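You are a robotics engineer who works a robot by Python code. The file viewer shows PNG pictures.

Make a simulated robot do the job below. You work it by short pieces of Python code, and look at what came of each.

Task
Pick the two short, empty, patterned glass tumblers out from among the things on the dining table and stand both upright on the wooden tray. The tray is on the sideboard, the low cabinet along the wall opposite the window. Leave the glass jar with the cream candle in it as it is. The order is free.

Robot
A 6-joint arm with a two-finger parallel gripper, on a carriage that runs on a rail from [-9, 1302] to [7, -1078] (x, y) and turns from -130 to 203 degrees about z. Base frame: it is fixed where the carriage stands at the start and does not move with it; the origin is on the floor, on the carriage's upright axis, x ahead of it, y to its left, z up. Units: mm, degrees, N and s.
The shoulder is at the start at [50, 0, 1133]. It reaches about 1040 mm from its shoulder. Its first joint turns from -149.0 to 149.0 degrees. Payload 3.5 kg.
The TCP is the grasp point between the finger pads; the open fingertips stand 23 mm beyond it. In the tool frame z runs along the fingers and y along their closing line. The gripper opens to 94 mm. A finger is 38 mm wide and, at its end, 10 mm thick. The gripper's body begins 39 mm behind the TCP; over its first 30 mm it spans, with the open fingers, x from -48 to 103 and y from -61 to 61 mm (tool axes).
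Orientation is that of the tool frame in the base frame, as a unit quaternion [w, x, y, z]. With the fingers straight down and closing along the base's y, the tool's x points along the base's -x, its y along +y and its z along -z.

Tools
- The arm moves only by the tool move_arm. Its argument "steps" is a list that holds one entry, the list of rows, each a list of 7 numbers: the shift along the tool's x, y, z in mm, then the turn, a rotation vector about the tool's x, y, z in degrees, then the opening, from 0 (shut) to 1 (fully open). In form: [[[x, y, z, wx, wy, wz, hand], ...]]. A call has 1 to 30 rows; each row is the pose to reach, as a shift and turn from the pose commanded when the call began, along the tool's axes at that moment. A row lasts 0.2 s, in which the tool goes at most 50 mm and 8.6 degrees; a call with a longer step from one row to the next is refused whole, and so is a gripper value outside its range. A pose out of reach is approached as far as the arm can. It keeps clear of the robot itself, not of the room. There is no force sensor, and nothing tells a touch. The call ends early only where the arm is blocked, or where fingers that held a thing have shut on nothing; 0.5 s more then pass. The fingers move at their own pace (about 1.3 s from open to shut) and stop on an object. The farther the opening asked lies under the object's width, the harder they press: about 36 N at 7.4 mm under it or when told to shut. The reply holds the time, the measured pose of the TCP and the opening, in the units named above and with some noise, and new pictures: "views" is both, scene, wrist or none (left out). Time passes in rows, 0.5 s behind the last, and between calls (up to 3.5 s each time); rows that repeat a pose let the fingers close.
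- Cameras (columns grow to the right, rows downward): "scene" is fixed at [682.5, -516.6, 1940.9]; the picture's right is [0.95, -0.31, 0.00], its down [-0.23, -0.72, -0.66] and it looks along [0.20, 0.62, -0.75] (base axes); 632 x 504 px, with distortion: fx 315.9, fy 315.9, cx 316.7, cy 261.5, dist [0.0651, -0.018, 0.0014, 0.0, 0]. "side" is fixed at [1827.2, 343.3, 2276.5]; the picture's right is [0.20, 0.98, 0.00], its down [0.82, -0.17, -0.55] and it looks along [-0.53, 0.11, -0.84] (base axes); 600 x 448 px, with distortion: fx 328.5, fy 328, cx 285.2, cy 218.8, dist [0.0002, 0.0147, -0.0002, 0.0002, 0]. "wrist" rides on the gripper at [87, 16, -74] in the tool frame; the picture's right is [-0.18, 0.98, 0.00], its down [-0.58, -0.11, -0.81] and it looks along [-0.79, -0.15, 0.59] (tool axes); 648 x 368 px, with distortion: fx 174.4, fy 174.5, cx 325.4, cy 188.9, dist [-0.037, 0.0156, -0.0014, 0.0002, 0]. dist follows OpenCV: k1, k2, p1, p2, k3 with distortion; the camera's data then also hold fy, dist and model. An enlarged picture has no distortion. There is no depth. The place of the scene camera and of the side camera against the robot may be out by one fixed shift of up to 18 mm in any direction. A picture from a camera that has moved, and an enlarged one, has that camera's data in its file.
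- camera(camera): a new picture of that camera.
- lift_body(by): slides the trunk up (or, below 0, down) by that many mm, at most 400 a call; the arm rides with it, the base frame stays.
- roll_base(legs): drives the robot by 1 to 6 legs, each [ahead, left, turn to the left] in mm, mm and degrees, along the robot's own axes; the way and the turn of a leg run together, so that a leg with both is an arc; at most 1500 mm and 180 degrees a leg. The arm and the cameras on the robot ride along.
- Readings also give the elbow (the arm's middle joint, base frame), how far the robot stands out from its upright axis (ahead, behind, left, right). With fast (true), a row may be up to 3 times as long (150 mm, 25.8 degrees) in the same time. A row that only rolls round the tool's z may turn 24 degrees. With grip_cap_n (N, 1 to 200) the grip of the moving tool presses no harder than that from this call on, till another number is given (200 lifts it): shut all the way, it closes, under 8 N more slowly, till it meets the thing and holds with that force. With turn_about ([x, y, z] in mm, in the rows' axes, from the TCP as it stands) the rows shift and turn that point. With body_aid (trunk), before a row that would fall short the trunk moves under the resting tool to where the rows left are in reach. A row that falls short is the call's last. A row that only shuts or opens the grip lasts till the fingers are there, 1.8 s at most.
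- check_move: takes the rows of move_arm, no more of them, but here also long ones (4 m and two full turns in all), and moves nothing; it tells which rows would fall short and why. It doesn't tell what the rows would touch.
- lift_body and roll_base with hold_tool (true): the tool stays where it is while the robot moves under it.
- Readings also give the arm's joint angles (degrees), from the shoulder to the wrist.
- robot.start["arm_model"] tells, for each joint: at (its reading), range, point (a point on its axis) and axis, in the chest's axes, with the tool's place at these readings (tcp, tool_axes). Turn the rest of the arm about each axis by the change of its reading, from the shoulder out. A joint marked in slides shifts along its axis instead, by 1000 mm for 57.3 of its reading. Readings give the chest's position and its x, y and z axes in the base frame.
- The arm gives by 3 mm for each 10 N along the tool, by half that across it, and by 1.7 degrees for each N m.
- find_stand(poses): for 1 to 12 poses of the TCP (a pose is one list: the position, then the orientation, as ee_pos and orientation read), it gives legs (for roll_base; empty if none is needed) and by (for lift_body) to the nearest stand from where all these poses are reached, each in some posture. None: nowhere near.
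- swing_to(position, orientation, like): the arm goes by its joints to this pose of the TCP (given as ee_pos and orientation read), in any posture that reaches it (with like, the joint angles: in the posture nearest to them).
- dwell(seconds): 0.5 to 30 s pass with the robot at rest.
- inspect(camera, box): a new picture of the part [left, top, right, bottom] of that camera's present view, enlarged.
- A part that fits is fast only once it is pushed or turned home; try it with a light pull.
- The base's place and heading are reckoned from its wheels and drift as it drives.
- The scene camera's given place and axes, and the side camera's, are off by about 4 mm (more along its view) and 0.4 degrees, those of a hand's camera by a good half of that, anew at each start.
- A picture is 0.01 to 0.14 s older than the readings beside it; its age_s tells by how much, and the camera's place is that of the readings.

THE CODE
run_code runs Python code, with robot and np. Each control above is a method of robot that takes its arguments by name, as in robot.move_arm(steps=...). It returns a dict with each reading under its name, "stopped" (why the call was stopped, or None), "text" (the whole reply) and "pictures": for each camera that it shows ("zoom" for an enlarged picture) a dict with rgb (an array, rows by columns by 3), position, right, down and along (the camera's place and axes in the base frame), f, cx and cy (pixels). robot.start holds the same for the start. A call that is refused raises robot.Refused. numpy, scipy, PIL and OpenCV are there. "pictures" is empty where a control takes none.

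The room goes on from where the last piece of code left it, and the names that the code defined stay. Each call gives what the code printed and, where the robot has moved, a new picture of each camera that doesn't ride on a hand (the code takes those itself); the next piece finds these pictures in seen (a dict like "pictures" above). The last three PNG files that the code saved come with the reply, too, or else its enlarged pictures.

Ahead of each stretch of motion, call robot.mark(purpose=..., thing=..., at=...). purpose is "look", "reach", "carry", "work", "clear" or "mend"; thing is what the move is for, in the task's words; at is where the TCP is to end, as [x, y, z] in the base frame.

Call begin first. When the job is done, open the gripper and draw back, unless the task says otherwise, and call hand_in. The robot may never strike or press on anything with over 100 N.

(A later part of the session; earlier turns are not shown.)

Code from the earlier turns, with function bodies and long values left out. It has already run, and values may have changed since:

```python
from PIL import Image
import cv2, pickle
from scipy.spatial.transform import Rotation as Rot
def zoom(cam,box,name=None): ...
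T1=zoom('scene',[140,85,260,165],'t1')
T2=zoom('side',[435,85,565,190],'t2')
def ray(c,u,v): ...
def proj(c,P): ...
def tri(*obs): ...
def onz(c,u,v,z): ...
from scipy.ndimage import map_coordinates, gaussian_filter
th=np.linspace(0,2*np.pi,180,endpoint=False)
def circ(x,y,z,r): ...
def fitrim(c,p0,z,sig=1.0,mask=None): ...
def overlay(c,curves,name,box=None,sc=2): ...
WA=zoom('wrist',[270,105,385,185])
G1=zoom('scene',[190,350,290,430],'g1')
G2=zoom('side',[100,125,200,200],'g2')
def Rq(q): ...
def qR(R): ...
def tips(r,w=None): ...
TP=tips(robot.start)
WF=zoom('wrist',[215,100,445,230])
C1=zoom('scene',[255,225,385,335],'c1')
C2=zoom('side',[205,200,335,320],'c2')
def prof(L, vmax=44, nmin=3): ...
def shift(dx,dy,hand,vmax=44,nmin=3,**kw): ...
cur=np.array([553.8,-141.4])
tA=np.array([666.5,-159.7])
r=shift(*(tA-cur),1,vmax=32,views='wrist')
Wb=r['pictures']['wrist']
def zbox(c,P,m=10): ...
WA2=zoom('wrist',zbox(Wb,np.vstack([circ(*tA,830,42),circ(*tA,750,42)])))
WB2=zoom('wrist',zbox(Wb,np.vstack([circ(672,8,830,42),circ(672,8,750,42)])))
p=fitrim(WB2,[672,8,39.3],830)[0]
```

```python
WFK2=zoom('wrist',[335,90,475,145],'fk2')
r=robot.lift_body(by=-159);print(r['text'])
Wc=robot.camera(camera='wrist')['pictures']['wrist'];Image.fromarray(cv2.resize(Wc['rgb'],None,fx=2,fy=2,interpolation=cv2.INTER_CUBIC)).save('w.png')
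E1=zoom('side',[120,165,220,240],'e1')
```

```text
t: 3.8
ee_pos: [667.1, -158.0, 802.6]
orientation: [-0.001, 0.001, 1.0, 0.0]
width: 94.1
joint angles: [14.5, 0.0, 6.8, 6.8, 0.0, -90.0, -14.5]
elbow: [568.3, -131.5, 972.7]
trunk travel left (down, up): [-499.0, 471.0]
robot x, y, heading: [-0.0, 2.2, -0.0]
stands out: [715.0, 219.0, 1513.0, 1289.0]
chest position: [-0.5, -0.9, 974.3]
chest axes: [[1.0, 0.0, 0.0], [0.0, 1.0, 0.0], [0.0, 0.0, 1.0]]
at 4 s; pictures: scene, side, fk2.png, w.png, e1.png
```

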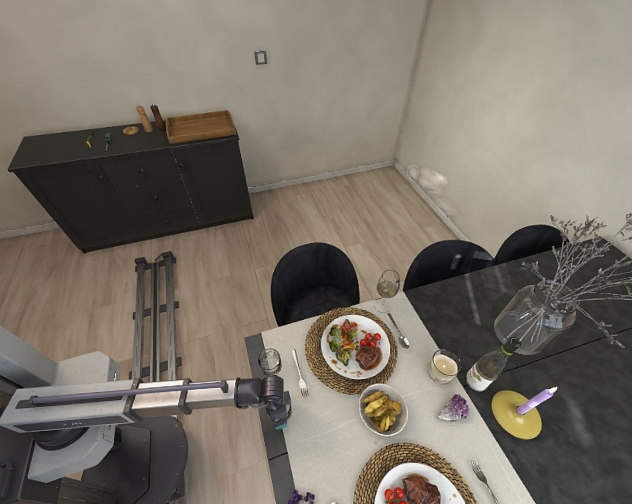

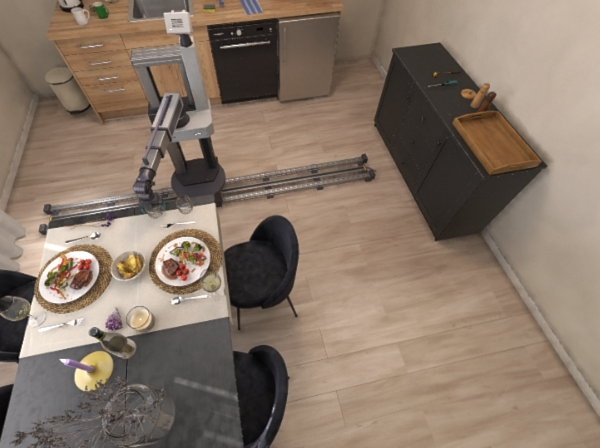

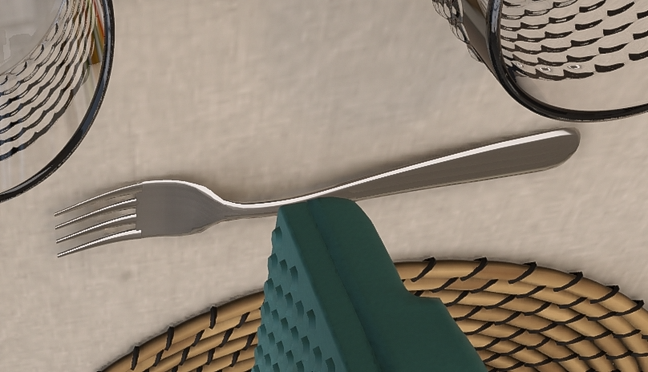

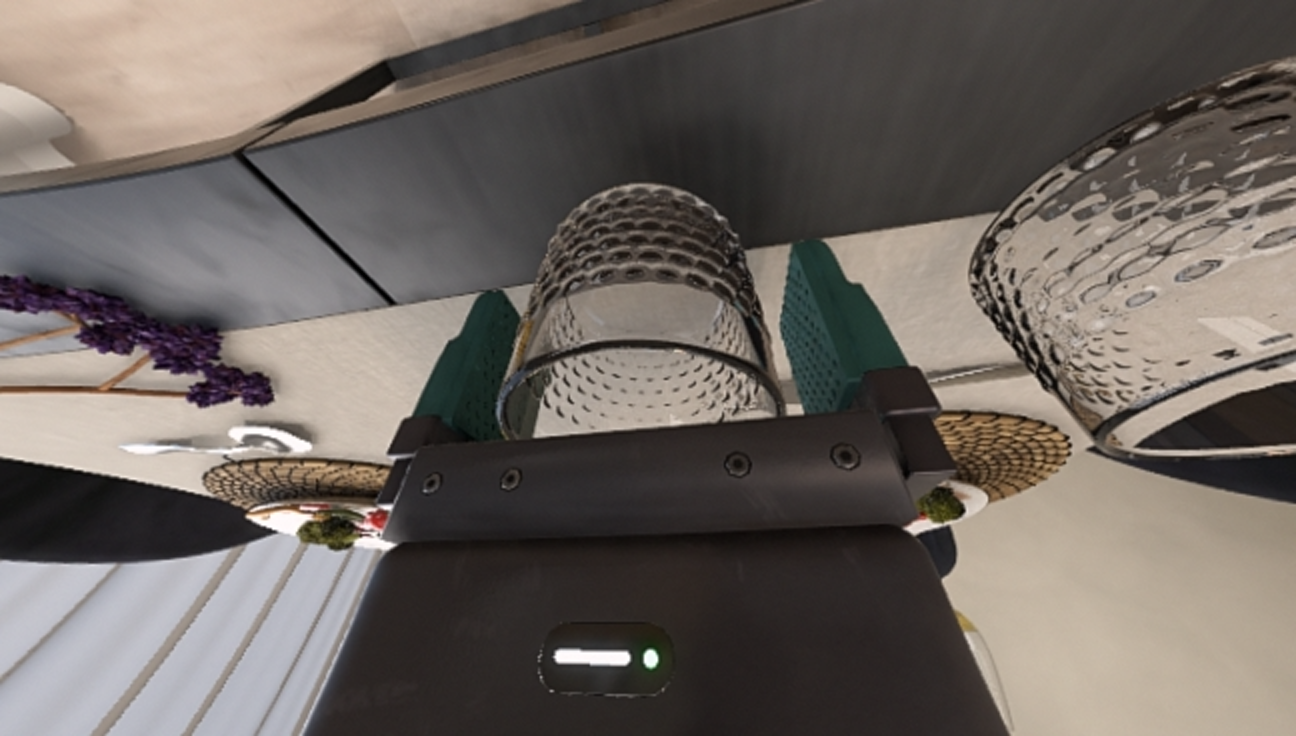

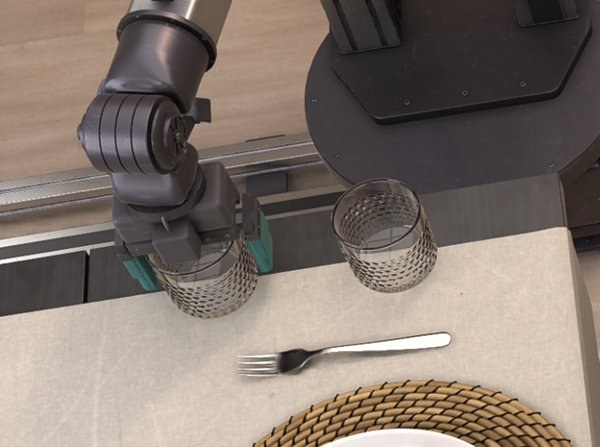

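```python
print('seam/cloth',tri((Wc,396/2-.25,303/2-.25),(WA2,164/2,432/2),(WA,88/2,338/2)))
print('seam/edge',tri((Wc,241/2-.25,151/2-.25),(WF,205/2,72/2)))
WA3=zoom('wrist',[235,80,410,225])
mask=np.cos(th)<0
for z in (824,827,830): print(z,fitrim(WA3,[669+(828-z)*1.8,-160,39.5+(828-z)*.8],z,sig=1.5,mask=mask))
zgrip=802.3
r=robot.move_arm(steps=[[[0,0,0,0,0,0,0]]],grip_cap_n=25,views='wrist');print(r['text'])
WA4=zoom('wrist',[235,80,410,225],'h0')
if 72<r['width']<88:
    robot.mark(purpose='carry',thing='first patterned glass tumbler',at=[605,1895,855])
    r=robot.lift_body(by=150);print(r['text'])
    WA5=zoom('wrist',[235,80,410,225],'h1')
    Wd=robot.camera(camera='wrist')['pictures']['wrist'];Image.fromarray(Wd['rgb']).save('w.png')
```

```text
seam/cloth (array([ 665.9, -282. ,  750.2]), [0.8, 0.9, 1.4])
seam/edge (array([ 600. , -279.7,  752.3]), [1.1, 1.1])
824 (array([ 677.676, -163.558,   42.666]), np.float64(-16.070472777350673))
827 (array([ 672.014, -162.385,   40.195]), np.float64(-16.070472632701595))
830 (array([ 666.351, -161.211,   37.724]), np.float64(-16.070471430954395))
t: 5.4
ee_pos: [667.0, -158.2, 803.0]
orientation: [-0.001, 0.001, 1.0, 0.0]
width: 81.1
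joint angles: [14.5, 0.0, 6.8, 6.8, 0.0, -90.0, -14.5]
elbow: [568.3, -131.5, 972.7]
joints allow a turn about the tool's z of: [180.0, -150.0]
trunk travel left (down, up): [-499.0, 471.0]
robot x, y, heading: [-0.0, 2.2, -0.0]
stands out: [715.0, 218.0, 1513.0, 1289.0]
chest position: [-0.5, -0.9, 974.7]
chest axes: [[1.0, 0.0, 0.0], [0.0, 1.0, 0.0], [0.0, 0.0, 1.0]]
t: 7.7
ee_pos: [666.7, -160.1, 952.0]
orientation: [-0.001, 0.001, 1.0, 0.0]
width: 81.1
joint angles: [14.5, 0.0, 6.8, 6.8, 0.0, -90.0, -14.5]
elbow: [567.2, -133.7, 1125.9]
trunk travel left (down, up): [-649.0, 321.0]
robot x, y, heading: [-0.0, 2.2, -0.0]
stands out: [714.0, 219.0, 1513.0, 1289.0]
chest position: [-0.3, -0.3, 1122.8]
chest axes: [[1.0, 0.0, -0.0002], [0.0, 1.0, 0.0], [0.0002, 0.0, 1.0]]
at 8 s; pictures: scene, side, h0.png, h1.png, w.png
```

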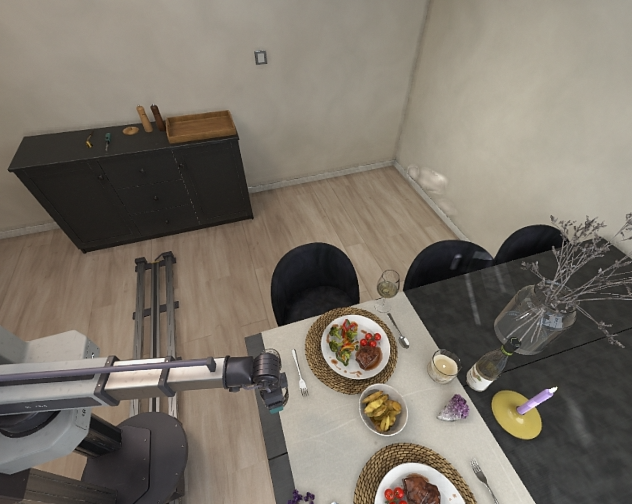

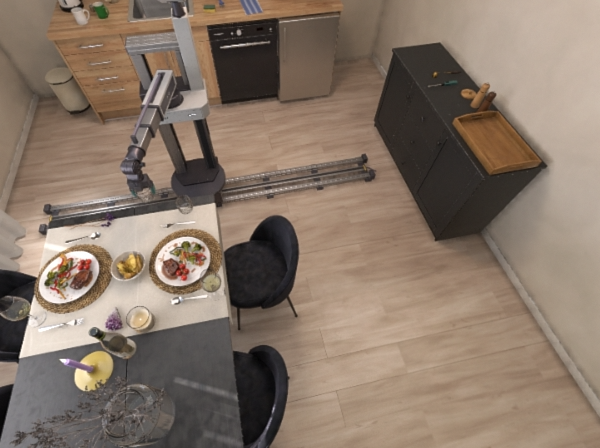

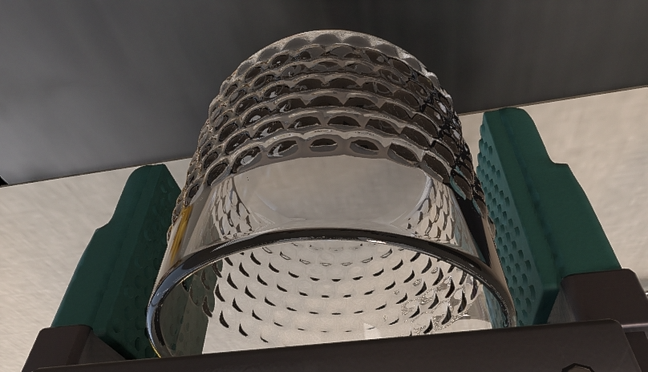

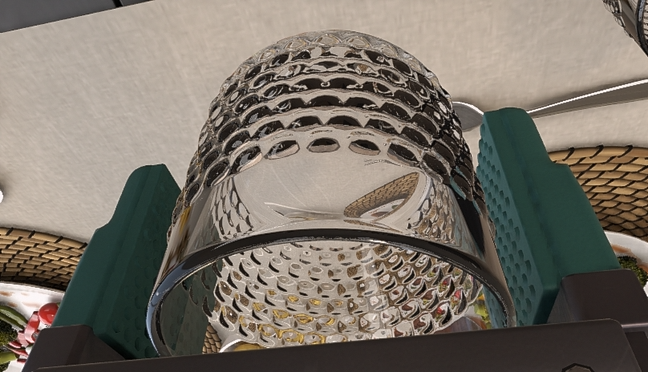

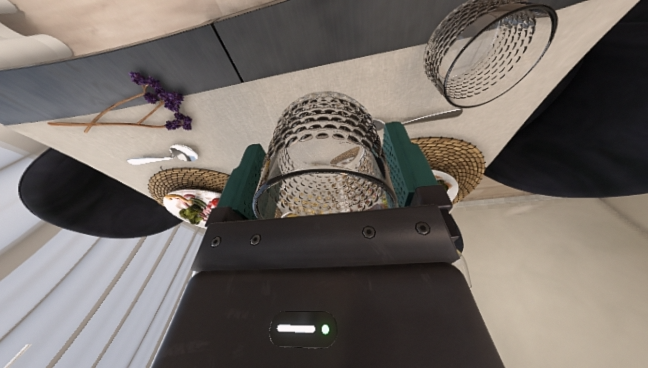

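```python
WB3=zoom('wrist',zbox(Wd,circ(675,8,828,42)))
print(fitrim(WB3,[675.5,8.5,39.8],828))
r=robot.roll_base(legs=[[-8.6,1280,0]]);print(r['text'])
We=robot.camera(camera='wrist')['pictures']['wrist'];Image.fromarray(cv2.resize(We['rgb'],None,fx=2,fy=2,interpolation=cv2.INTER_CUBIC)).save('w.png')
```

```text
(array([674.697,   6.041,  40.748]), np.float64(-28.581293291901005))
t: 14.4
ee_pos: [660.5, 1139.5, 952.8]
orientation: [0.0, -0.008, 1.0, -0.001]
width: 81.1
joint angles: [14.5, 0.0, 6.8, 6.8, 0.0, -90.0, -14.5]
elbow: [563.4, 1166.4, 1122.0]
trunk travel left (down, up): [-650.0, 320.0]
robot x, y, heading: [-7.2, 1288.9, 1.0]
stands out: [715.0, 218.0, 233.0, 2577.0]
chest position: [-7.6, 1288.3, 1125.8]
chest axes: [[0.9999, 0.0158, -0.0003], [-0.0158, 0.9999, -0.0001], [0.0003, 0.0001, 1.0]]
at 14 s; pictures: scene, side, w.png
```

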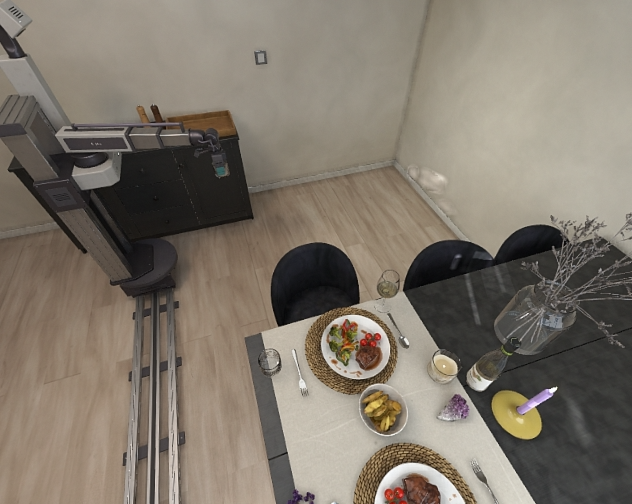

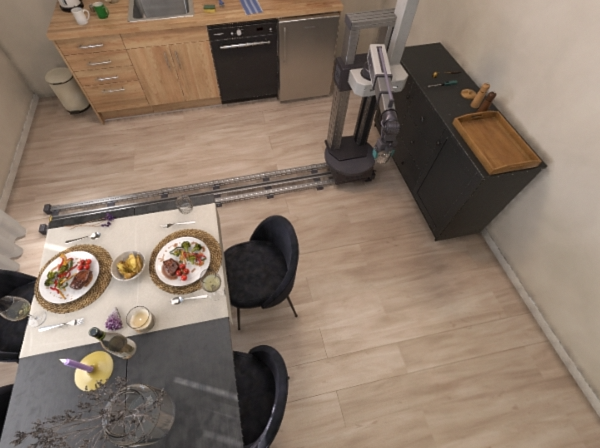

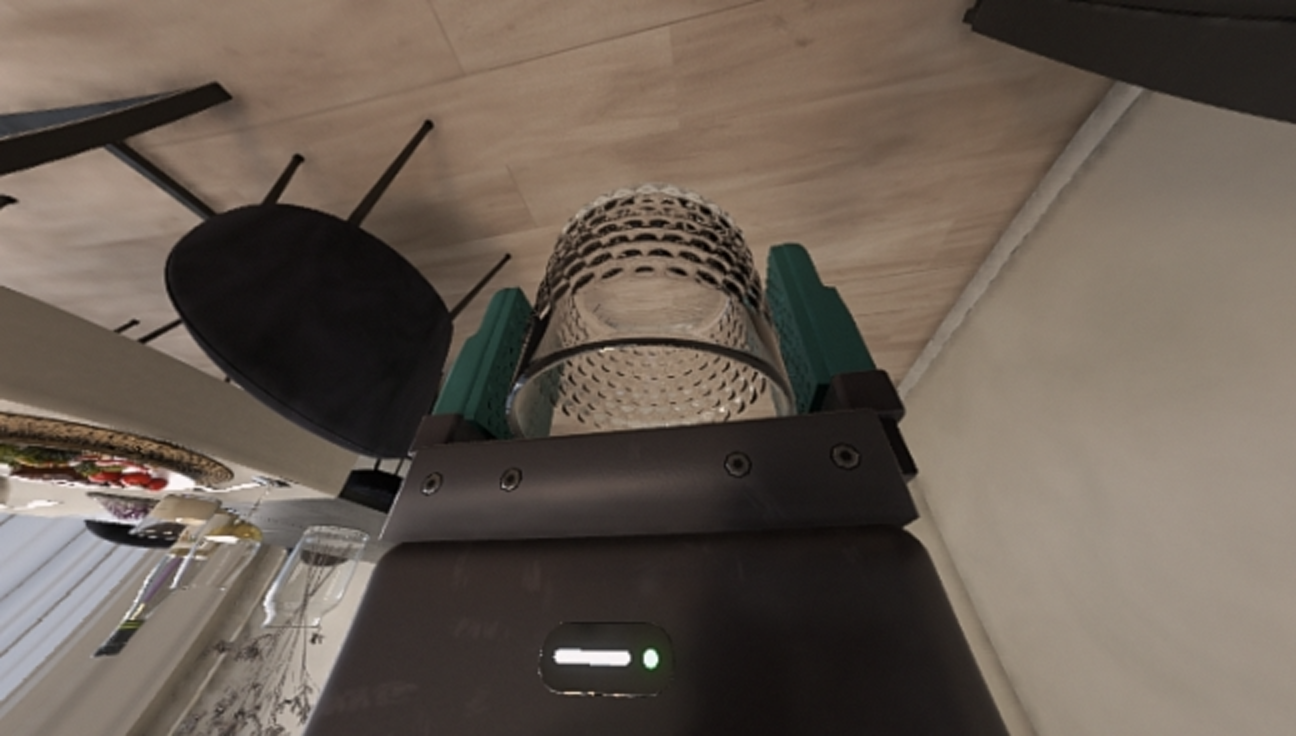

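```python
def handzoom(r,m=22):
    TP=tips(r);out=[]
    for cam,n in (('scene','o1'),('side','o2')):
        Z=zoom(cam,zbox(seen[cam],TP,m));overlay(Z,[TP],n,sc=1);out.append(Z);print(proj(Z,TP))
    print(TP)
    return out
H=handzoom(r)
def rows_to(r,xy,hand,vmax=44,nmin=3,yaw=0):
    R=Rq(r['orientation']);ax=R.apply([1,0,0]);ax[2]=0;ax/=np.linalg.norm(ax);ay=np.cross([0,0,-1],ax)
    d=np.r_[np.array(xy)-np.array(r['ee_pos'][:2]),0];dt=np.array([d@ax,d@ay,0])
    return [[*map(float,dt*s),0,0,float(-yaw*s),hand] for s in prof(np.linalg.norm(d),vmax,nmin)]
rows=rows_to(r,[615,1905],0,vmax=47);print(len(rows),robot.check_move(steps=[rows])['text'])
```

```text
[[359.393 285.275]
 [361.849 294.212]
 [295.856 296.957]
 [298.098 305.976]
 [340.097 215.052]
 [337.791 206.661]
 [278.242 226.095]
 [276.138 217.63 ]]
[[254.655 258.625]
 [239.794 261.136]
 [232.978 215.966]
 [218.266 218.421]
 [374.451 238.388]
 [389.134 235.908]
 [351.582 196.174]
 [366.12  193.748]]
[[ 680.147 1099.213  929.881]
 [ 680.307 1089.215  929.901]
 [ 642.152 1098.605  929.881]
 [ 642.312 1088.607  929.901]
 [ 678.849 1180.303  929.719]
 [ 678.689 1190.301  929.699]
 [ 640.854 1179.695  929.719]
 [ 640.694 1189.693  929.699]]
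20 would fall short: row 14, 16, 17, 18, 19 (row 14: the arm can't take that pose from this posture; short by 11.0 mm and 0.0 degrees; another posture of the arm reaches the last pose; with body_aid the robot looks for a place from which the rows are in reach)
at 14 s; pictures: scene, side, o1.png, o2.png
```

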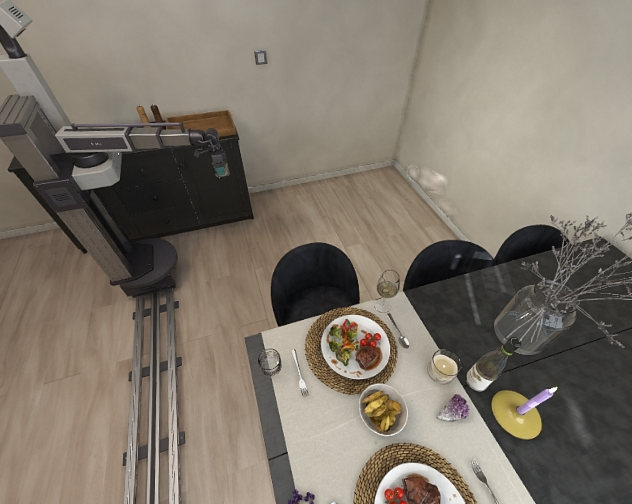

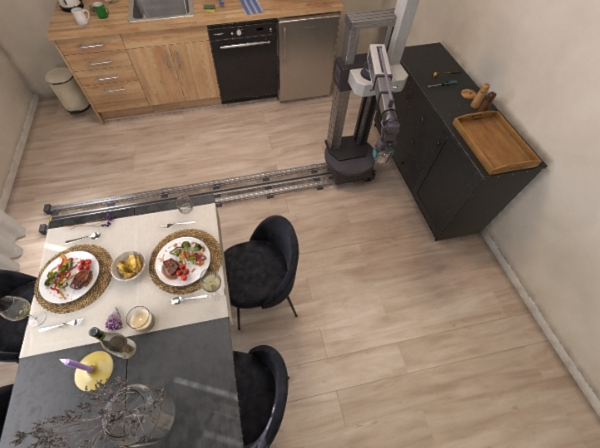

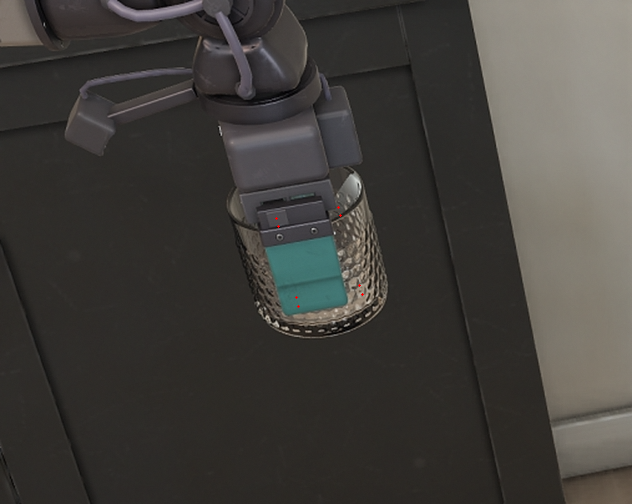

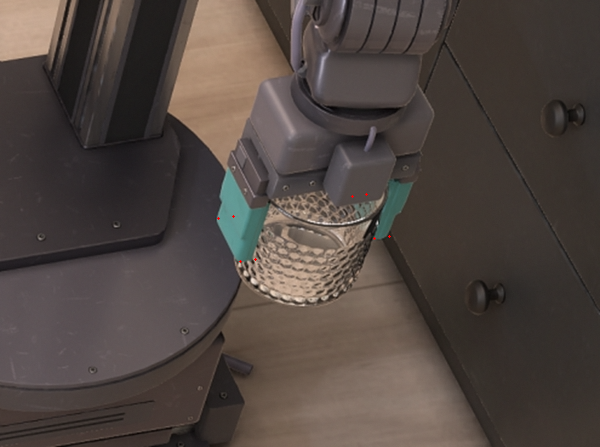

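```python
print('finger',tri((H[0],349,304),(H[1],237,261)))
def rows_polar(r,xy,hand,vmax=44,nmin=3,yaw=0):
    R=Rq(r['orientation']);ax=R.apply([1,0,0]);ax[2]=0;ax/=np.linalg.norm(ax);ay=np.cross([0,0,-1],ax)
    bx,by,h=r['robot x, y, heading'];sh=np.array([bx+50*np.cos(np.radians(h)),by+50*np.sin(np.radians(h))])
    p0=np.array(r['ee_pos'][:2]);a=p0-sh;b=np.array(xy)-sh
    r0,r1=np.linalg.norm(a),np.linalg.norm(b);t0,t1=np.arctan2(a[1],a[0]),np.arctan2(b[1],b[0])
    L=np.hypot(max(r0,r1)*(t1-t0),r1-r0);rows=[]
    for s in prof(L,vmax,nmin):
        t=t0+(t1-t0)*s;d=np.r_[sh+(r0+(r1-r0)*s)*np.array([np.cos(t),np.sin(t)])-p0,0]
        rows.append([float(d@ax),float(d@ay),0,0,0,float(-yaw*s),hand])
    return rows
for nm,rows in (('slow',rows_to(r,[615,1905],0,vmax=30)),('polar',rows_polar(r,[615,1905],0,vmax=48)),('last',rows_to(r,[615,1905],0)[-1:]),('near',rows_to(r,[590,1890],0,vmax=47))):
    print(nm,len(rows),robot.check_move(steps=[rows])['text'])
```

```text
finger (array([ 671.8, 1092.9,  921.6]), [0.8, 0.8])
slow 29 would fall short: row 16, 25, 26 (row 16: the arm can't take that pose from this posture; short by 11.0 mm and 0.0 degrees; another posture of the arm reaches the last pose; with body_aid the robot looks for a place from which the rows are in reach)
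polar 23 would fall short: row 16, 17, 18, 19, 21 (row 16: the arm can't take that pose from this posture; short by 33.0 mm and 0.0 degrees; another posture of the arm reaches the last pose; with body_aid the robot looks for a place from which the rows are in reach)
last 1 would fall short: row 1 (row 1: the arm can't take that pose from this posture; short by 107.0 mm and 0.0 degrees; another posture of the arm reaches the last pose; with body_aid the robot looks for a place from which the rows are in reach)
near 20 would fall short: row 14, 16, 17, 18, 19 (row 14: the arm can't take that pose from this posture; short by 11.0 mm and 0.0 degrees; another posture of the arm reaches the last pose; with body_aid the robot looks for a place from which the rows are in reach)
at 14 s; pictures: scene, side
```

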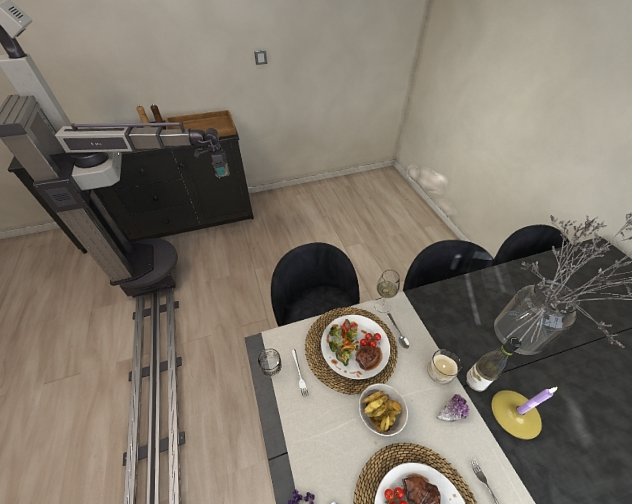

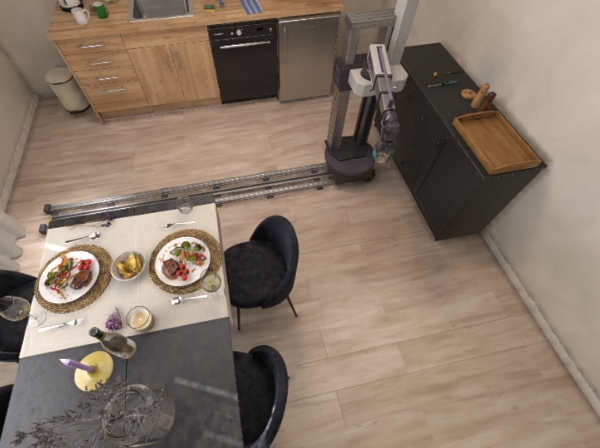

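```python
base=np.array(rows_to(r,[615,1905],0,vmax=47))
for dz in (-3,-2,-1.5,-1,-.5,-.2,.2,.5,1,1.5,2,3):
    rows=base.copy();rows[:,2]=dz*rows[:,1]/rows[-1,1]
    print(dz,robot.check_move(steps=[rows.tolist()])['text'][:170])
for yaw in (20,45,60):
    print('yaw',yaw,robot.check_move(steps=[rows_to(r,[615,1905],0,vmax=47,yaw=yaw)])['text'][:170])
```

```text
-3 would fall short: row 13, 14, 15, 16, 17, 18, 19, 20 (row 13: the arm can't take that pose from this posture; short by 23.0 mm and 0.0 degrees; no clear posture reaches t
-2 would fall short: row 14, 15, 16, 17, 18, 19, 20 (row 14: the arm can't take that pose from this posture; short by 43.0 mm and 0.0 degrees; no clear posture reaches the l
-1.5 would fall short: row 14, 15, 16, 17, 18, 19, 20 (row 14: the arm can't take that pose from this posture; short by 32.0 mm and 0.0 degrees; another posture of the arm rea
-1 would fall short: row 14, 15, 16, 17, 18, 19 (row 14: the arm can't take that pose from this posture; short by 22.0 mm and 0.0 degrees; another posture of the arm reaches
-0.5 would fall short: row 14, 15, 16, 17, 18, 19 (row 14: the arm can't take that pose from this posture; short by 22.0 mm and 0.0 degrees; another posture of the arm reaches
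-0.2 would fall short: row 14, 16, 17, 18, 19 (row 14: the arm can't take that pose from this posture; short by 11.0 mm and 0.0 degrees; another posture of the arm reaches the
0.2 would fall short: row 14, 16, 17, 18 (row 14: the arm can't take that pose from this posture; short by 11.0 mm and 0.0 degrees; another posture of the arm reaches the las
0.5 would fall short: row 16, 17, 18 (row 16: the arm can't take that pose from this posture; short by 35.0 mm and 0.0 degrees; another posture of the arm reaches the last po
1 would fall short: row 16 (row 16: the arm can't take that pose from this posture; short by 23.0 mm and 0.0 degrees; another posture of the arm reaches the last pose; with
1.5 would fall short: row 16 (row 16: the arm can't take that pose from this posture; short by 12.0 mm and 0.0 degrees; no clear posture reaches the last pose from here; with
2 every row is in reach
3 would fall short: row 6, 9 (row 6: the arm can't take that pose from this posture; short by 23.0 mm and 0.0 degrees; no clear posture reaches the last pose from here; wit
yaw 20 would fall short: row 14, 16, 17, 18, 19 (row 14: the arm can't take that pose from this posture; short by 11.0 mm and 0.0 degrees; another posture of the arm reaches the
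yaw 45 would fall short: row 14, 16, 17, 18, 19 (row 14: the arm can't take that pose from this posture; short by 11.0 mm and 1.0 degrees; another posture of the arm reaches the
yaw 60 would fall short: row 14, 16, 17, 18, 19 (row 14: the arm can't take that pose from this posture; short by 11.0 mm and 1.0 degrees; another posture of the arm reaches the
at 14 s; pictures: scene, side
```

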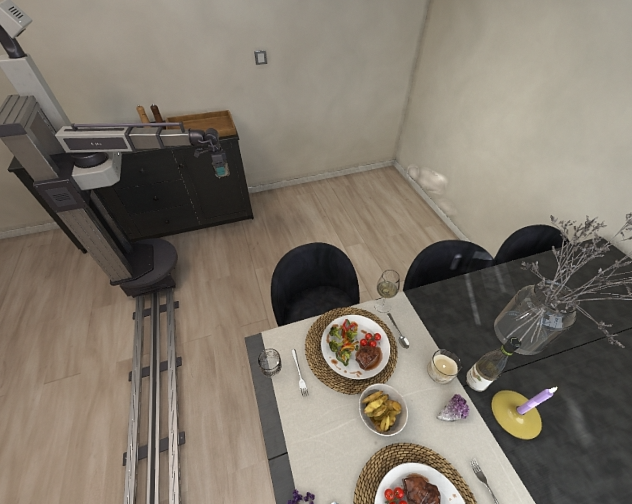

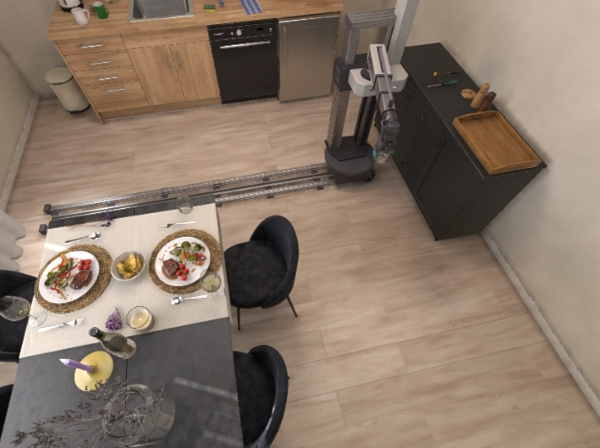

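```python
def scan(base,offs=(-1,-.5,0,.5,1,1.5),slopes=(-1,-.5,0,.5,1,1.5,2,2.5)):
    base=np.array(base);s=np.linalg.norm(base[:,:2],axis=1);s/=s[-1]
    print('      ',slopes)
    for o in offs:
        line=[]
        for dz in slopes:
            rows=base.copy();rows[:,2]=o+dz*s
            t=robot.check_move(steps=[rows.tolist()])['text']
            line.append('ok' if t.startswith('every') else t.split('row ')[1].split(' (')[0].replace(' ',''))
        print(o,line)
scan(base)
```

```text
(-1, -0.5, 0, 0.5, 1, 1.5, 2, 2.5)
-1 ['13,14,15,16,17,18,19,20', '14,15,16,17,18,19,20', '14,15,16,17,18,19', '14,15,16,17,18,19', '14,16,17,18,19', '14,16,17,18', '16', '16']
-0.5 ['14,15,16,17,18,19,20', '14,15,16,17,18,19', '14,15,16,17,18,19', '14,16,17,18,19', '16,17,18', '16', '16', 'ok']
0 ['14,15,16,17,18,19', '14,15,16,17,18,19', '14,16,17,18,19', '16,17,18', '16', '16', 'ok', 'ok']
0.5 ['14,16,17,18,19', '14,16,17,18,19', '16,17,18', '16', '5,6,16', '5,6,9', '5,6,7,9', '5,6,7,9,11']
1 ['5,16,17,18,19', '5,6,16,17,18', '5,6,16', '5,6,7,9,16', '5,6,7,9', '5,6,7,9,11', '5,6,7,9,10,11', '5,6,7,8,9,10,11,12']
1.5 ['5,6,7,16,17,18', '5,6,7,9,16', '5,6,7,9,16', '5,6,7,9,11', '5,6,7,9,10,11', '5,6,7,8,9,10,11', '5,6,7,8,9,10,11,12', '5,6,7,8,9,10,11,12,20']
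at 14 s; pictures: scene, side
```

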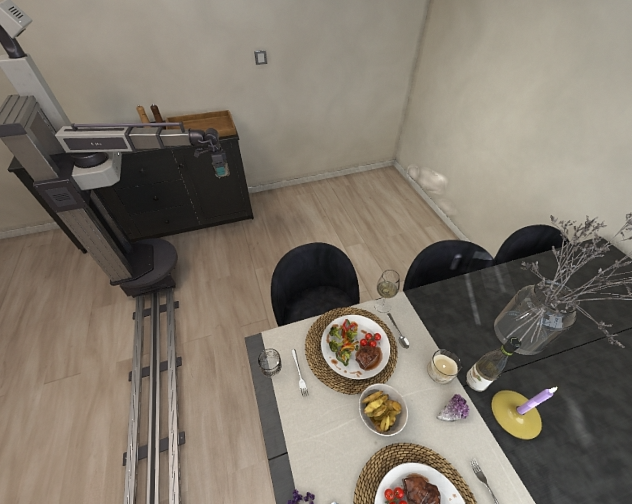

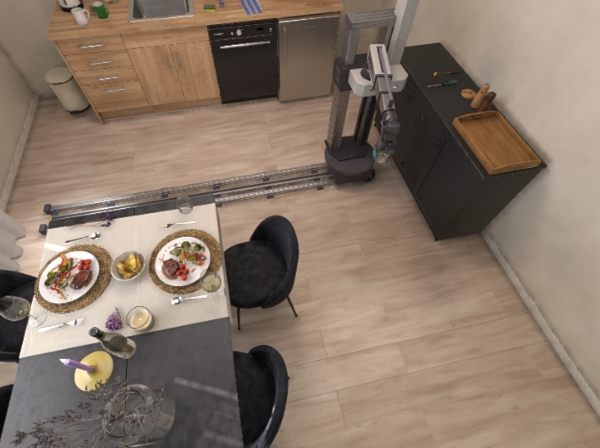

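```python
def solve_rows(base):
    base=np.array(base);s=np.linalg.norm(base[:,:2],axis=1);s/=s[-1];ok=[]
    for o in (-.6,-.3,0,.3,.6):
        for dz in np.arange(-3,3.01,.5):
            rows=base.copy();rows[:,2]=o+dz*s
            if robot.check_move(steps=[rows.tolist()])['text'].startswith('every'): ok.append((o,dz))
    if not ok: return None
    ok=np.array(ok);o,dz=ok[np.argmin(np.linalg.norm(ok-ok.mean(0),axis=1))]
    print('options',len(ok),'chosen',o,dz);base[:,2]=o+dz*s
    return base.tolist()
rows=solve_rows(rows_to(r,[622,1905],0,vmax=42))
if rows:
    robot.mark(purpose='carry',thing='first patterned glass tumbler',at=[622,1905,857])
    r=robot.move_arm(steps=[rows],views='wrist');print(r['text'])
    Wf=r['pictures']['wrist'];Image.fromarray(cv2.resize(Wf['rgb'],None,fx=2,fy=2,interpolation=cv2.INTER_CUBIC)).save('w.png')
    H2=handzoom(r,m=35)
```

```text
options 11 chosen 0.0 2.5
t: 16.0
ee_pos: [653.5, 1282.4, 952.8]
orientation: [0.0, -0.008, 1.0, -0.001]
width: 81.1
joint angles: [1.5, 0.0, 6.1, 6.1, 0.0, -90.0, -1.5]
elbow: [553.5, 1284.8, 1125.4]
out of reach, approached as far as the arm can: row 6 (row 6: the arm can't take that pose from this posture; short by 40.0 mm and 0.0 degrees)
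joints allow a turn about the tool's z of: [170.0, -170.0]
trunk travel left (down, up): [-650.0, 320.0]
robot x, y, heading: [-7.2, 1289.1, 1.0]
stands out: [711.0, 219.0, 233.0, 2577.0]
chest position: [-8.4, 1288.6, 1125.4]
chest axes: [[0.9999, 0.0157, -0.0002], [-0.0157, 0.9999, 0.0001], [0.0002, -0.0001, 1.0]]
[[341.666 269.371]
 [343.184 274.96 ]
 [299.831 276.677]
 [301.214 282.315]
 [329.724 225.39 ]
 [328.295 220.128]
 [288.949 232.316]
 [287.647 227.009]]
[[272.06  245.25 ]
 [262.544 246.855]
 [256.577 217.968]
 [247.155 219.537]
 [348.774 232.311]
 [358.177 230.725]
 [332.544 205.311]
 [341.856 203.759]]
[[ 673.147 1242.113  929.881]
 [ 673.307 1232.115  929.901]
 [ 635.152 1241.505  929.881]
 [ 635.312 1231.507  929.901]
 [ 671.849 1323.203  929.719]
 [ 671.689 1333.201  929.699]
 [ 633.854 1322.595  929.719]
 [ 633.694 1332.593  929.699]]
at 16 s; pictures: scene, side, w.png, o1.png, o2.png
```

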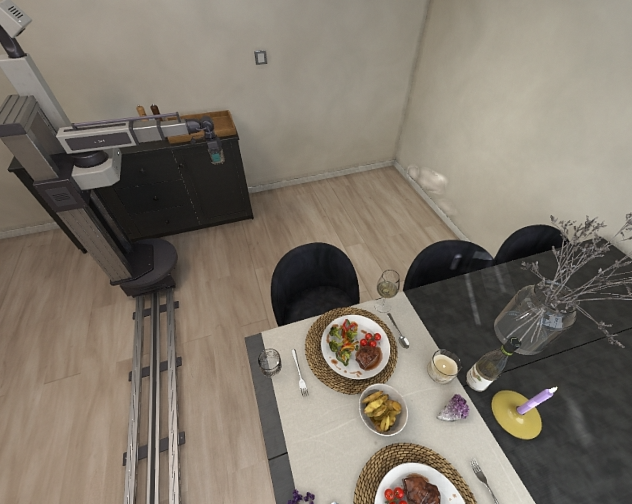

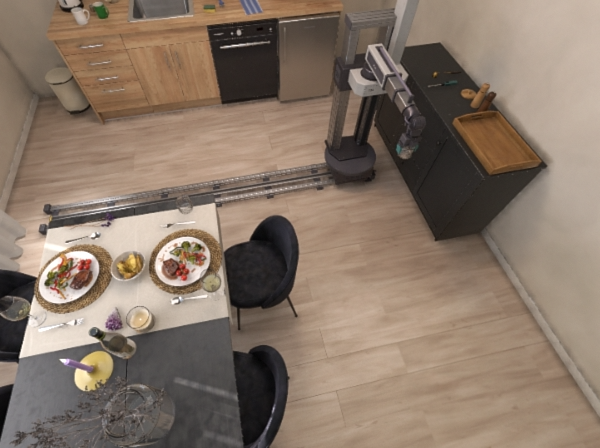

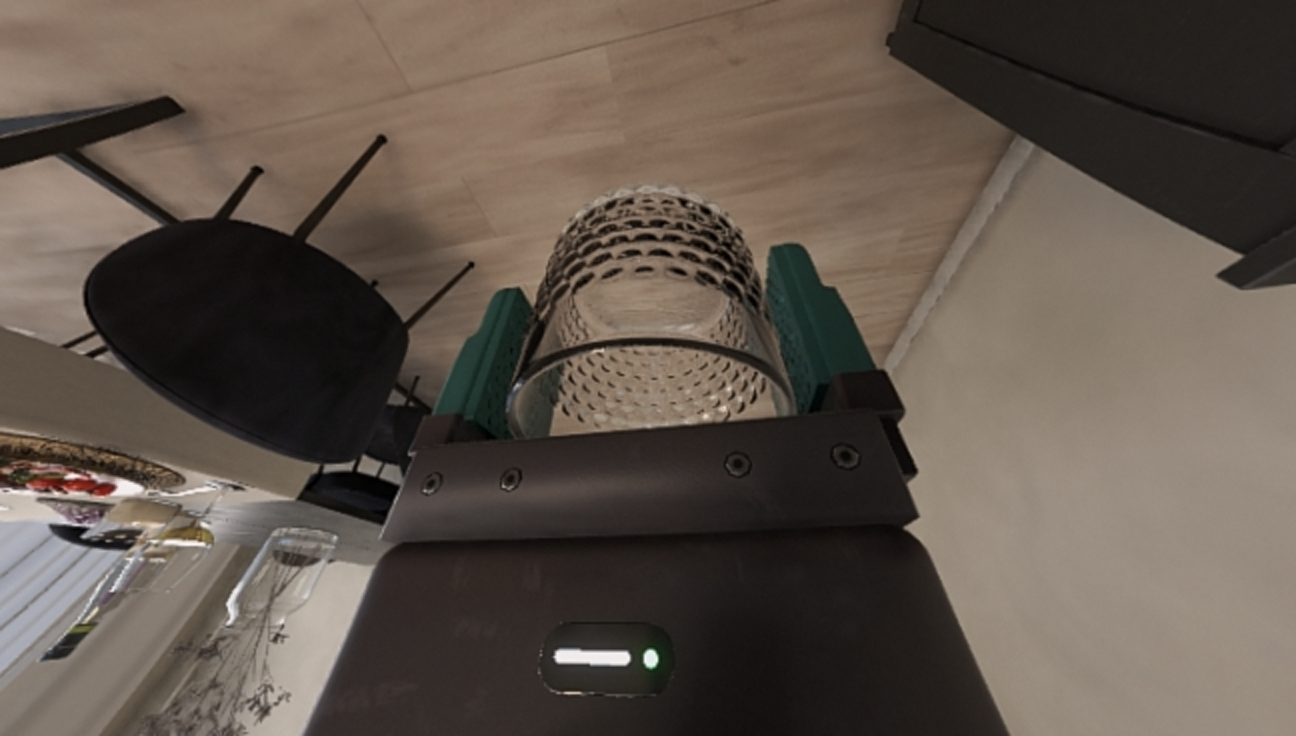

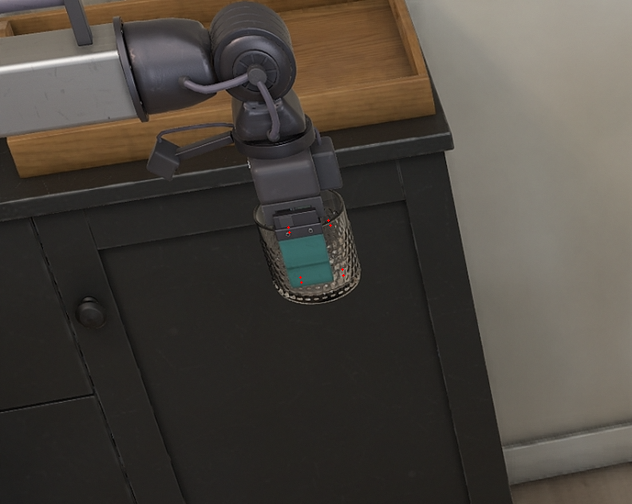

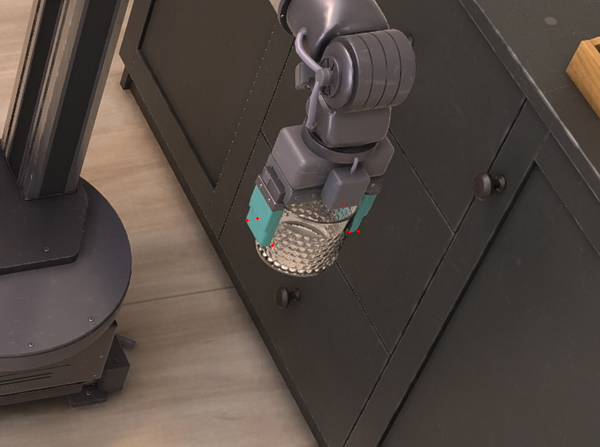

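```python
def swing(r,xy,yaw=0.):
    bx,by,h=r['robot x, y, heading'];sh=np.array([bx+50*np.cos(np.radians(h)),by+50*np.sin(np.radians(h))])
    b=np.array(xy)-sh;j1=-(np.degrees(np.arctan2(b[1],b[0]))-h);e=3.53+(np.linalg.norm(b)-523.3)/2*57.3/1000
    like=[float(v) for v in (j1,0,e,e,0,-90,-j1-(yaw-h))]
    z=961.0-(r['trunk travel left (down, up)'][1]-312)
    q=qR(Rot.from_euler('z',yaw,degrees=True)*Rq([0,0,1,0]))
    print('like',np.round(like,1),z)
    return robot.swing_to(position=[float(xy[0]),float(xy[1]),float(z)],orientation=[float(v) for v in q],like=like)
try:
    r=swing(r,[622,1905],yaw=1.0);print(r['text'])
    Wg=robot.camera(camera='wrist')['pictures']['wrist'];Image.fromarray(cv2.resize(Wg['rgb'],None,fx=2,fy=2,interpolation=cv2.INTER_CUBIC)).save('w.png')
    H2=handzoom(r,m=35)
except robot.Refused as e: print('refused',e)
```

```text
like [-45.7   0.   12.7  12.7   0.  -90.   45.7] 953.0
t: 18.3
ee_pos: [622.8, 1905.5, 954.0]
orientation: [0.0, -0.008, 1.0, -0.001]
width: 81.1
joint angles: [-45.8, 0.0, 12.8, 12.8, 0.0, -90.0, 45.8]
elbow: [551.4, 1833.2, 1124.7]
trunk travel left (down, up): [-650.0, 320.0]
robot x, y, heading: [-7.3, 1289.1, 1.0]
stands out: [692.0, 218.0, 661.0, 2577.0]
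chest position: [-8.5, 1288.8, 1125.4]
chest axes: [[0.9999, 0.0157, -0.0001], [-0.0157, 0.9999, -0.0001], [0.0001, 0.0001, 1.0]]
[[341.513 266.796]
 [342.563 270.878]
 [304.228 272.138]
 [305.178 276.249]
 [333.209 234.513]
 [332.21  230.631]
 [296.719 239.623]
 [295.816 235.713]]
[[276.994 243.33 ]
 [268.12  244.815]
 [256.08  218.034]
 [247.285 219.488]
 [348.552 231.349]
 [357.326 229.88 ]
 [327.003 206.303]
 [335.7   204.865]]
[[ 642.447 1865.213  931.081]
 [ 642.607 1855.215  931.101]
 [ 604.452 1864.605  931.081]
 [ 604.612 1854.607  931.101]
 [ 641.149 1946.303  930.919]
 [ 640.989 1956.301  930.899]
 [ 603.154 1945.695  930.919]
 [ 602.994 1955.693  930.899]]
at 18 s; pictures: scene, side, w.png, o1.png, o2.png
```

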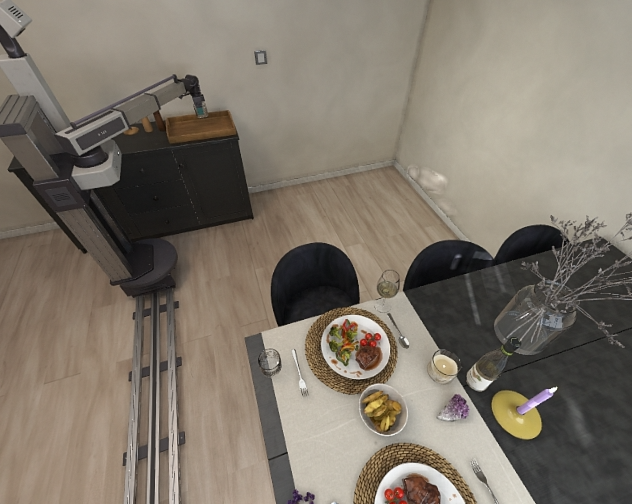

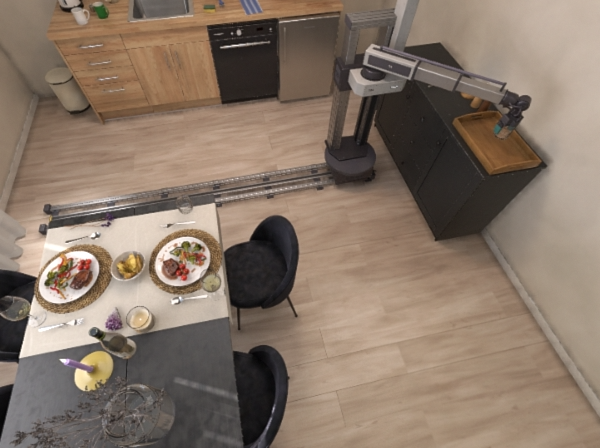

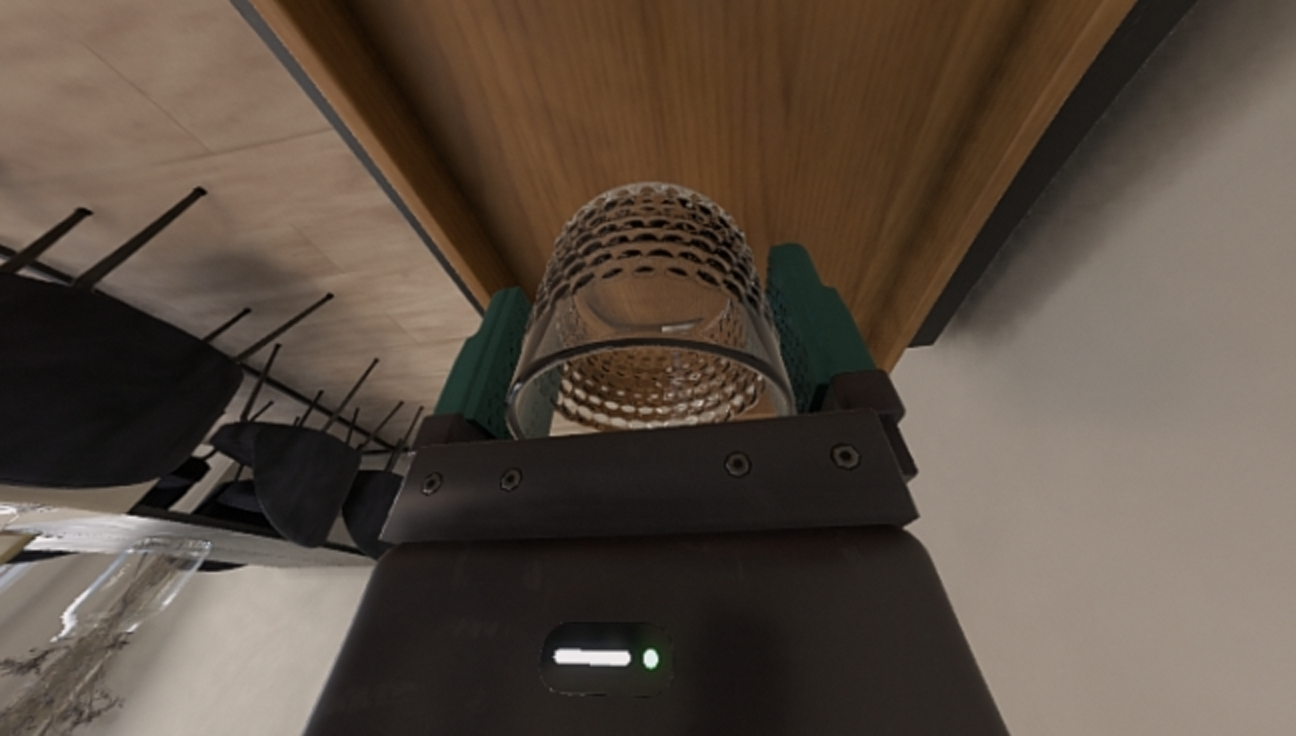

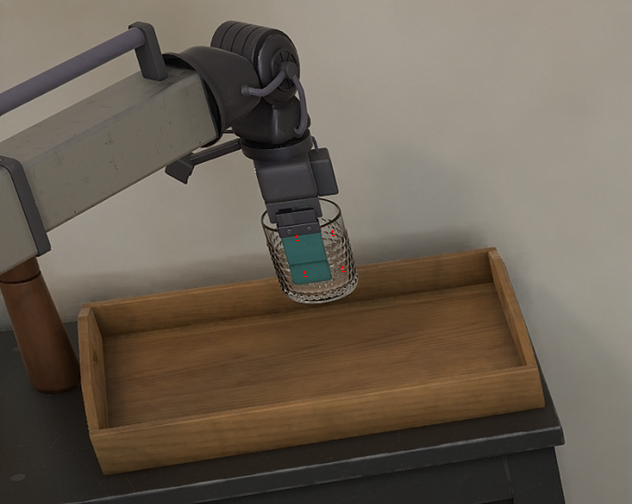

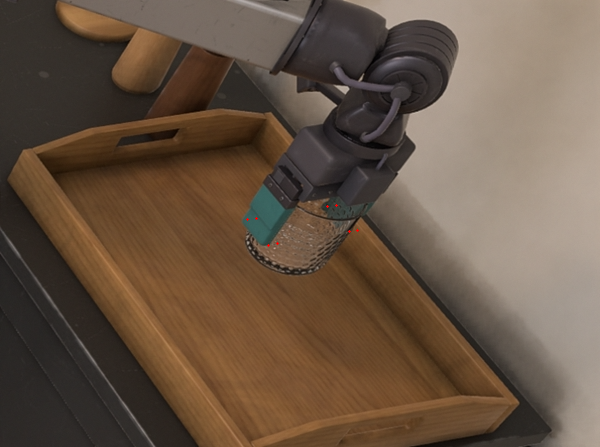

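```python
f=tri((H2[0],331.5,279),(H2[1],265,244));print('finger',f, tips(r)[1]-f[0])
f=tri((H2[0],294,284.5),(H2[1],244,219));print('finger',f, tips(r)[3]-f[0])
print('floor BL',tri((H2[0],103,335),(H2[1],253,143)))
print('top BL',tri((H2[0],83,305),(H2[1],270,112)))
print('bot FL',tri((H2[0],104,474),(H2[1],9,179)))
def ortho(c,z,xr,yr,res=1.):
    X,Y=np.meshgrid(np.arange(*xr,res),np.arange(*yr,res))
    uv=proj(c,np.c_[X.ravel(),Y.ravel(),np.full(X.size,z)])
    g=c['rgb'].astype(float).mean(2)
    return map_coordinates(g,[uv[:,1],uv[:,0]],order=1,cval=np.nan).reshape(X.shape)
ZG=[zoom('wrist',b) for b in ([100,0,300,113],[230,0,430,113],[380,0,600,125],[380,80,560,182])]
for i in (0,1,3): Image.fromarray(ZG[i]['rgb']).save(f'z{i}.png')
print([z['position'] for z in ZG])
```

```text
finger (array([ 629.4, 1867.4,  918.6]), [0.4, 0.4]) [ 13.207 -12.185  12.501]
finger (array([ 591.1, 1866.7,  918.5]), [0.5, 0.5]) [ 13.512 -12.093  12.601]
floor BL (array([ 366.7, 2081.4,  798.9]), [1.8, 1.8])
top BL (array([ 355.6, 2089.9,  831.6]), [0.8, 0.8])
bot FL (array([ 357.3, 1783.7,  789.3]), [1.3, 1.3])
[array([ 535.8, 1920. , 1027.5]), array([ 535.8, 1920. , 1027.5]), array([ 535.8, 1920. , 1027.5]), array([ 535.8, 1920. , 1027.5])]
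at 18 s; pictures: z0.png, z1.png, z3.png
```

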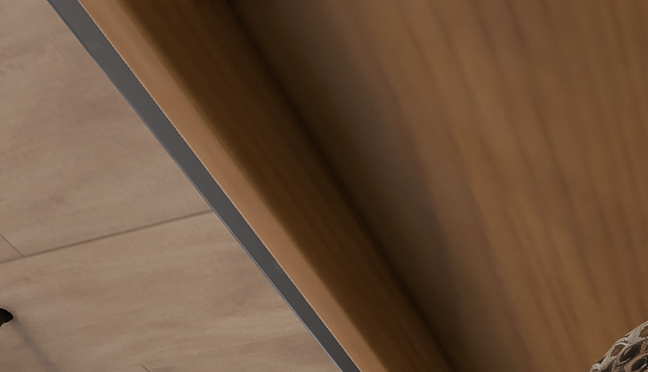

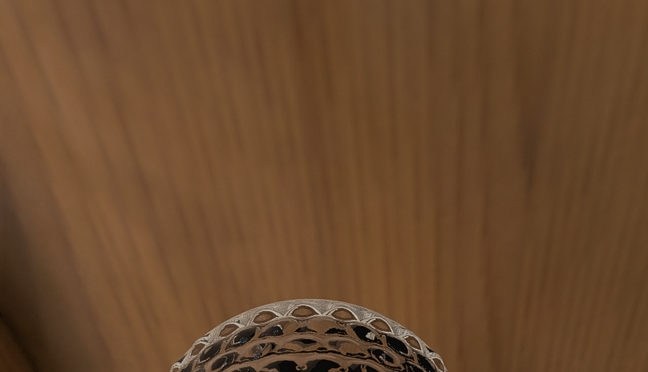

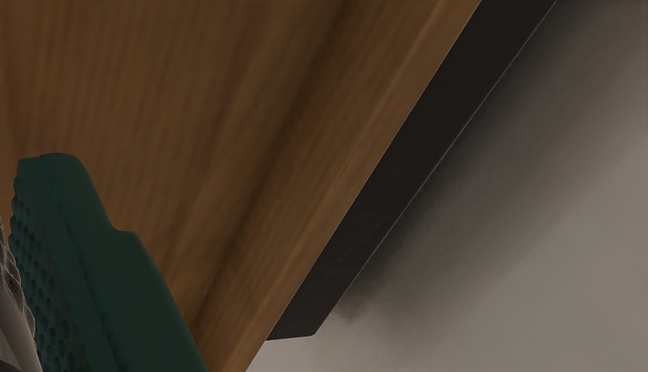

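```python
r_hi=r
r=robot.lift_body(by=-78);print(r['text'])
Wh=robot.camera(camera='wrist')['pictures']['wrist'];Image.fromarray(cv2.resize(Wh['rgb'],None,fx=2,fy=2,interpolation=cv2.INTER_CUBIC)).save('w.png')
ZH=[zoom('wrist',b) for b in ([100,0,300,113],[230,0,430,113],[380,0,600,125],[380,80,560,182])]
def mosaic(Z,z,xr,yr,dp=(0,0,0),res=.5):
    import warnings
    with warnings.catch_warnings():
        warnings.simplefilter('ignore')
        return np.nanmean([ortho({**c,'position':c['position']+np.array(dp)},z,xr,yr,res) for c in Z],axis=0)
def hp(a):
    m=np.isfinite(a);a0=np.where(m,a,0)
    return np.where(m,gaussian_filter(a0,1.5)/np.maximum(gaussian_filter(m*1.,1.5),1e-3)-gaussian_filter(a0,7)/np.maximum(gaussian_filter(m*1.,7),1e-3),0)
def sweep(ZG,ZH,xr,yr,zs):
    for z in zs:
        a=hp(mosaic(ZG,z,xr,yr)).astype(np.float32);b=hp(mosaic(ZH,z,xr,yr)).astype(np.float32)
        m=cv2.matchTemplate(a,b[8:-8,8:-8],cv2.TM_CCOEFF_NORMED);m=cv2.resize(m,None,fx=5,fy=5,interpolation=cv2.INTER_CUBIC)
        i=np.unravel_index(m.argmax(),m.shape);print(z,round(float(m.max()),3),(np.array(i)-42)/10)
    Image.fromarray(np.clip(128+np.hstack([a,b])*30,0,255).astype(np.uint8)).save('m.png')
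print(ZG[0]['position'],ZH[0]['position'])
sweep(ZG[:3],ZH[:3],(555,610),(1810,2050),range(796,824,2))
```

```text
t: 19.6
ee_pos: [621.8, 1906.4, 874.6]
orientation: [0.0, -0.008, 1.0, -0.001]
width: 81.1
joint angles: [-45.8, 0.0, 12.8, 12.8, 0.0, -90.0, 45.8]
elbow: [555.5, 1830.8, 1047.0]
trunk travel left (down, up): [-572.0, 398.0]
robot x, y, heading: [-7.2, 1289.2, 1.0]
stands out: [693.0, 219.0, 662.0, 2577.0]
chest position: [-8.6, 1288.1, 1047.3]
chest axes: [[0.9999, 0.0158, -0.0003], [-0.0158, 0.9999, -0.0003], [0.0003, 0.0003, 1.0]]
[ 535.8 1920.  1027.5] [ 534.6 1921.1  948.8]
796 0.117 [1.3 4.2]
798 0.15 [1.3 4.2]
800 0.171 [1.2 4.2]
802 0.183 [1.2 2.7]
804 0.202 [0.8 2.7]
806 0.233 [0.7 2.3]
808 0.265 [0.4 2.3]
810 0.285 [0.3 2.2]
812 0.289 [0.2 1.8]
814 0.282 [0.2 1.6]
816 0.267 [0.2 0.9]
818 0.23 [ 0.  -0.2]
820 0.179 [-0.2 -0.7]
822 0.138 [-0.3 -0.8]
at 20 s; pictures: scene, side, w.png, m.png
```

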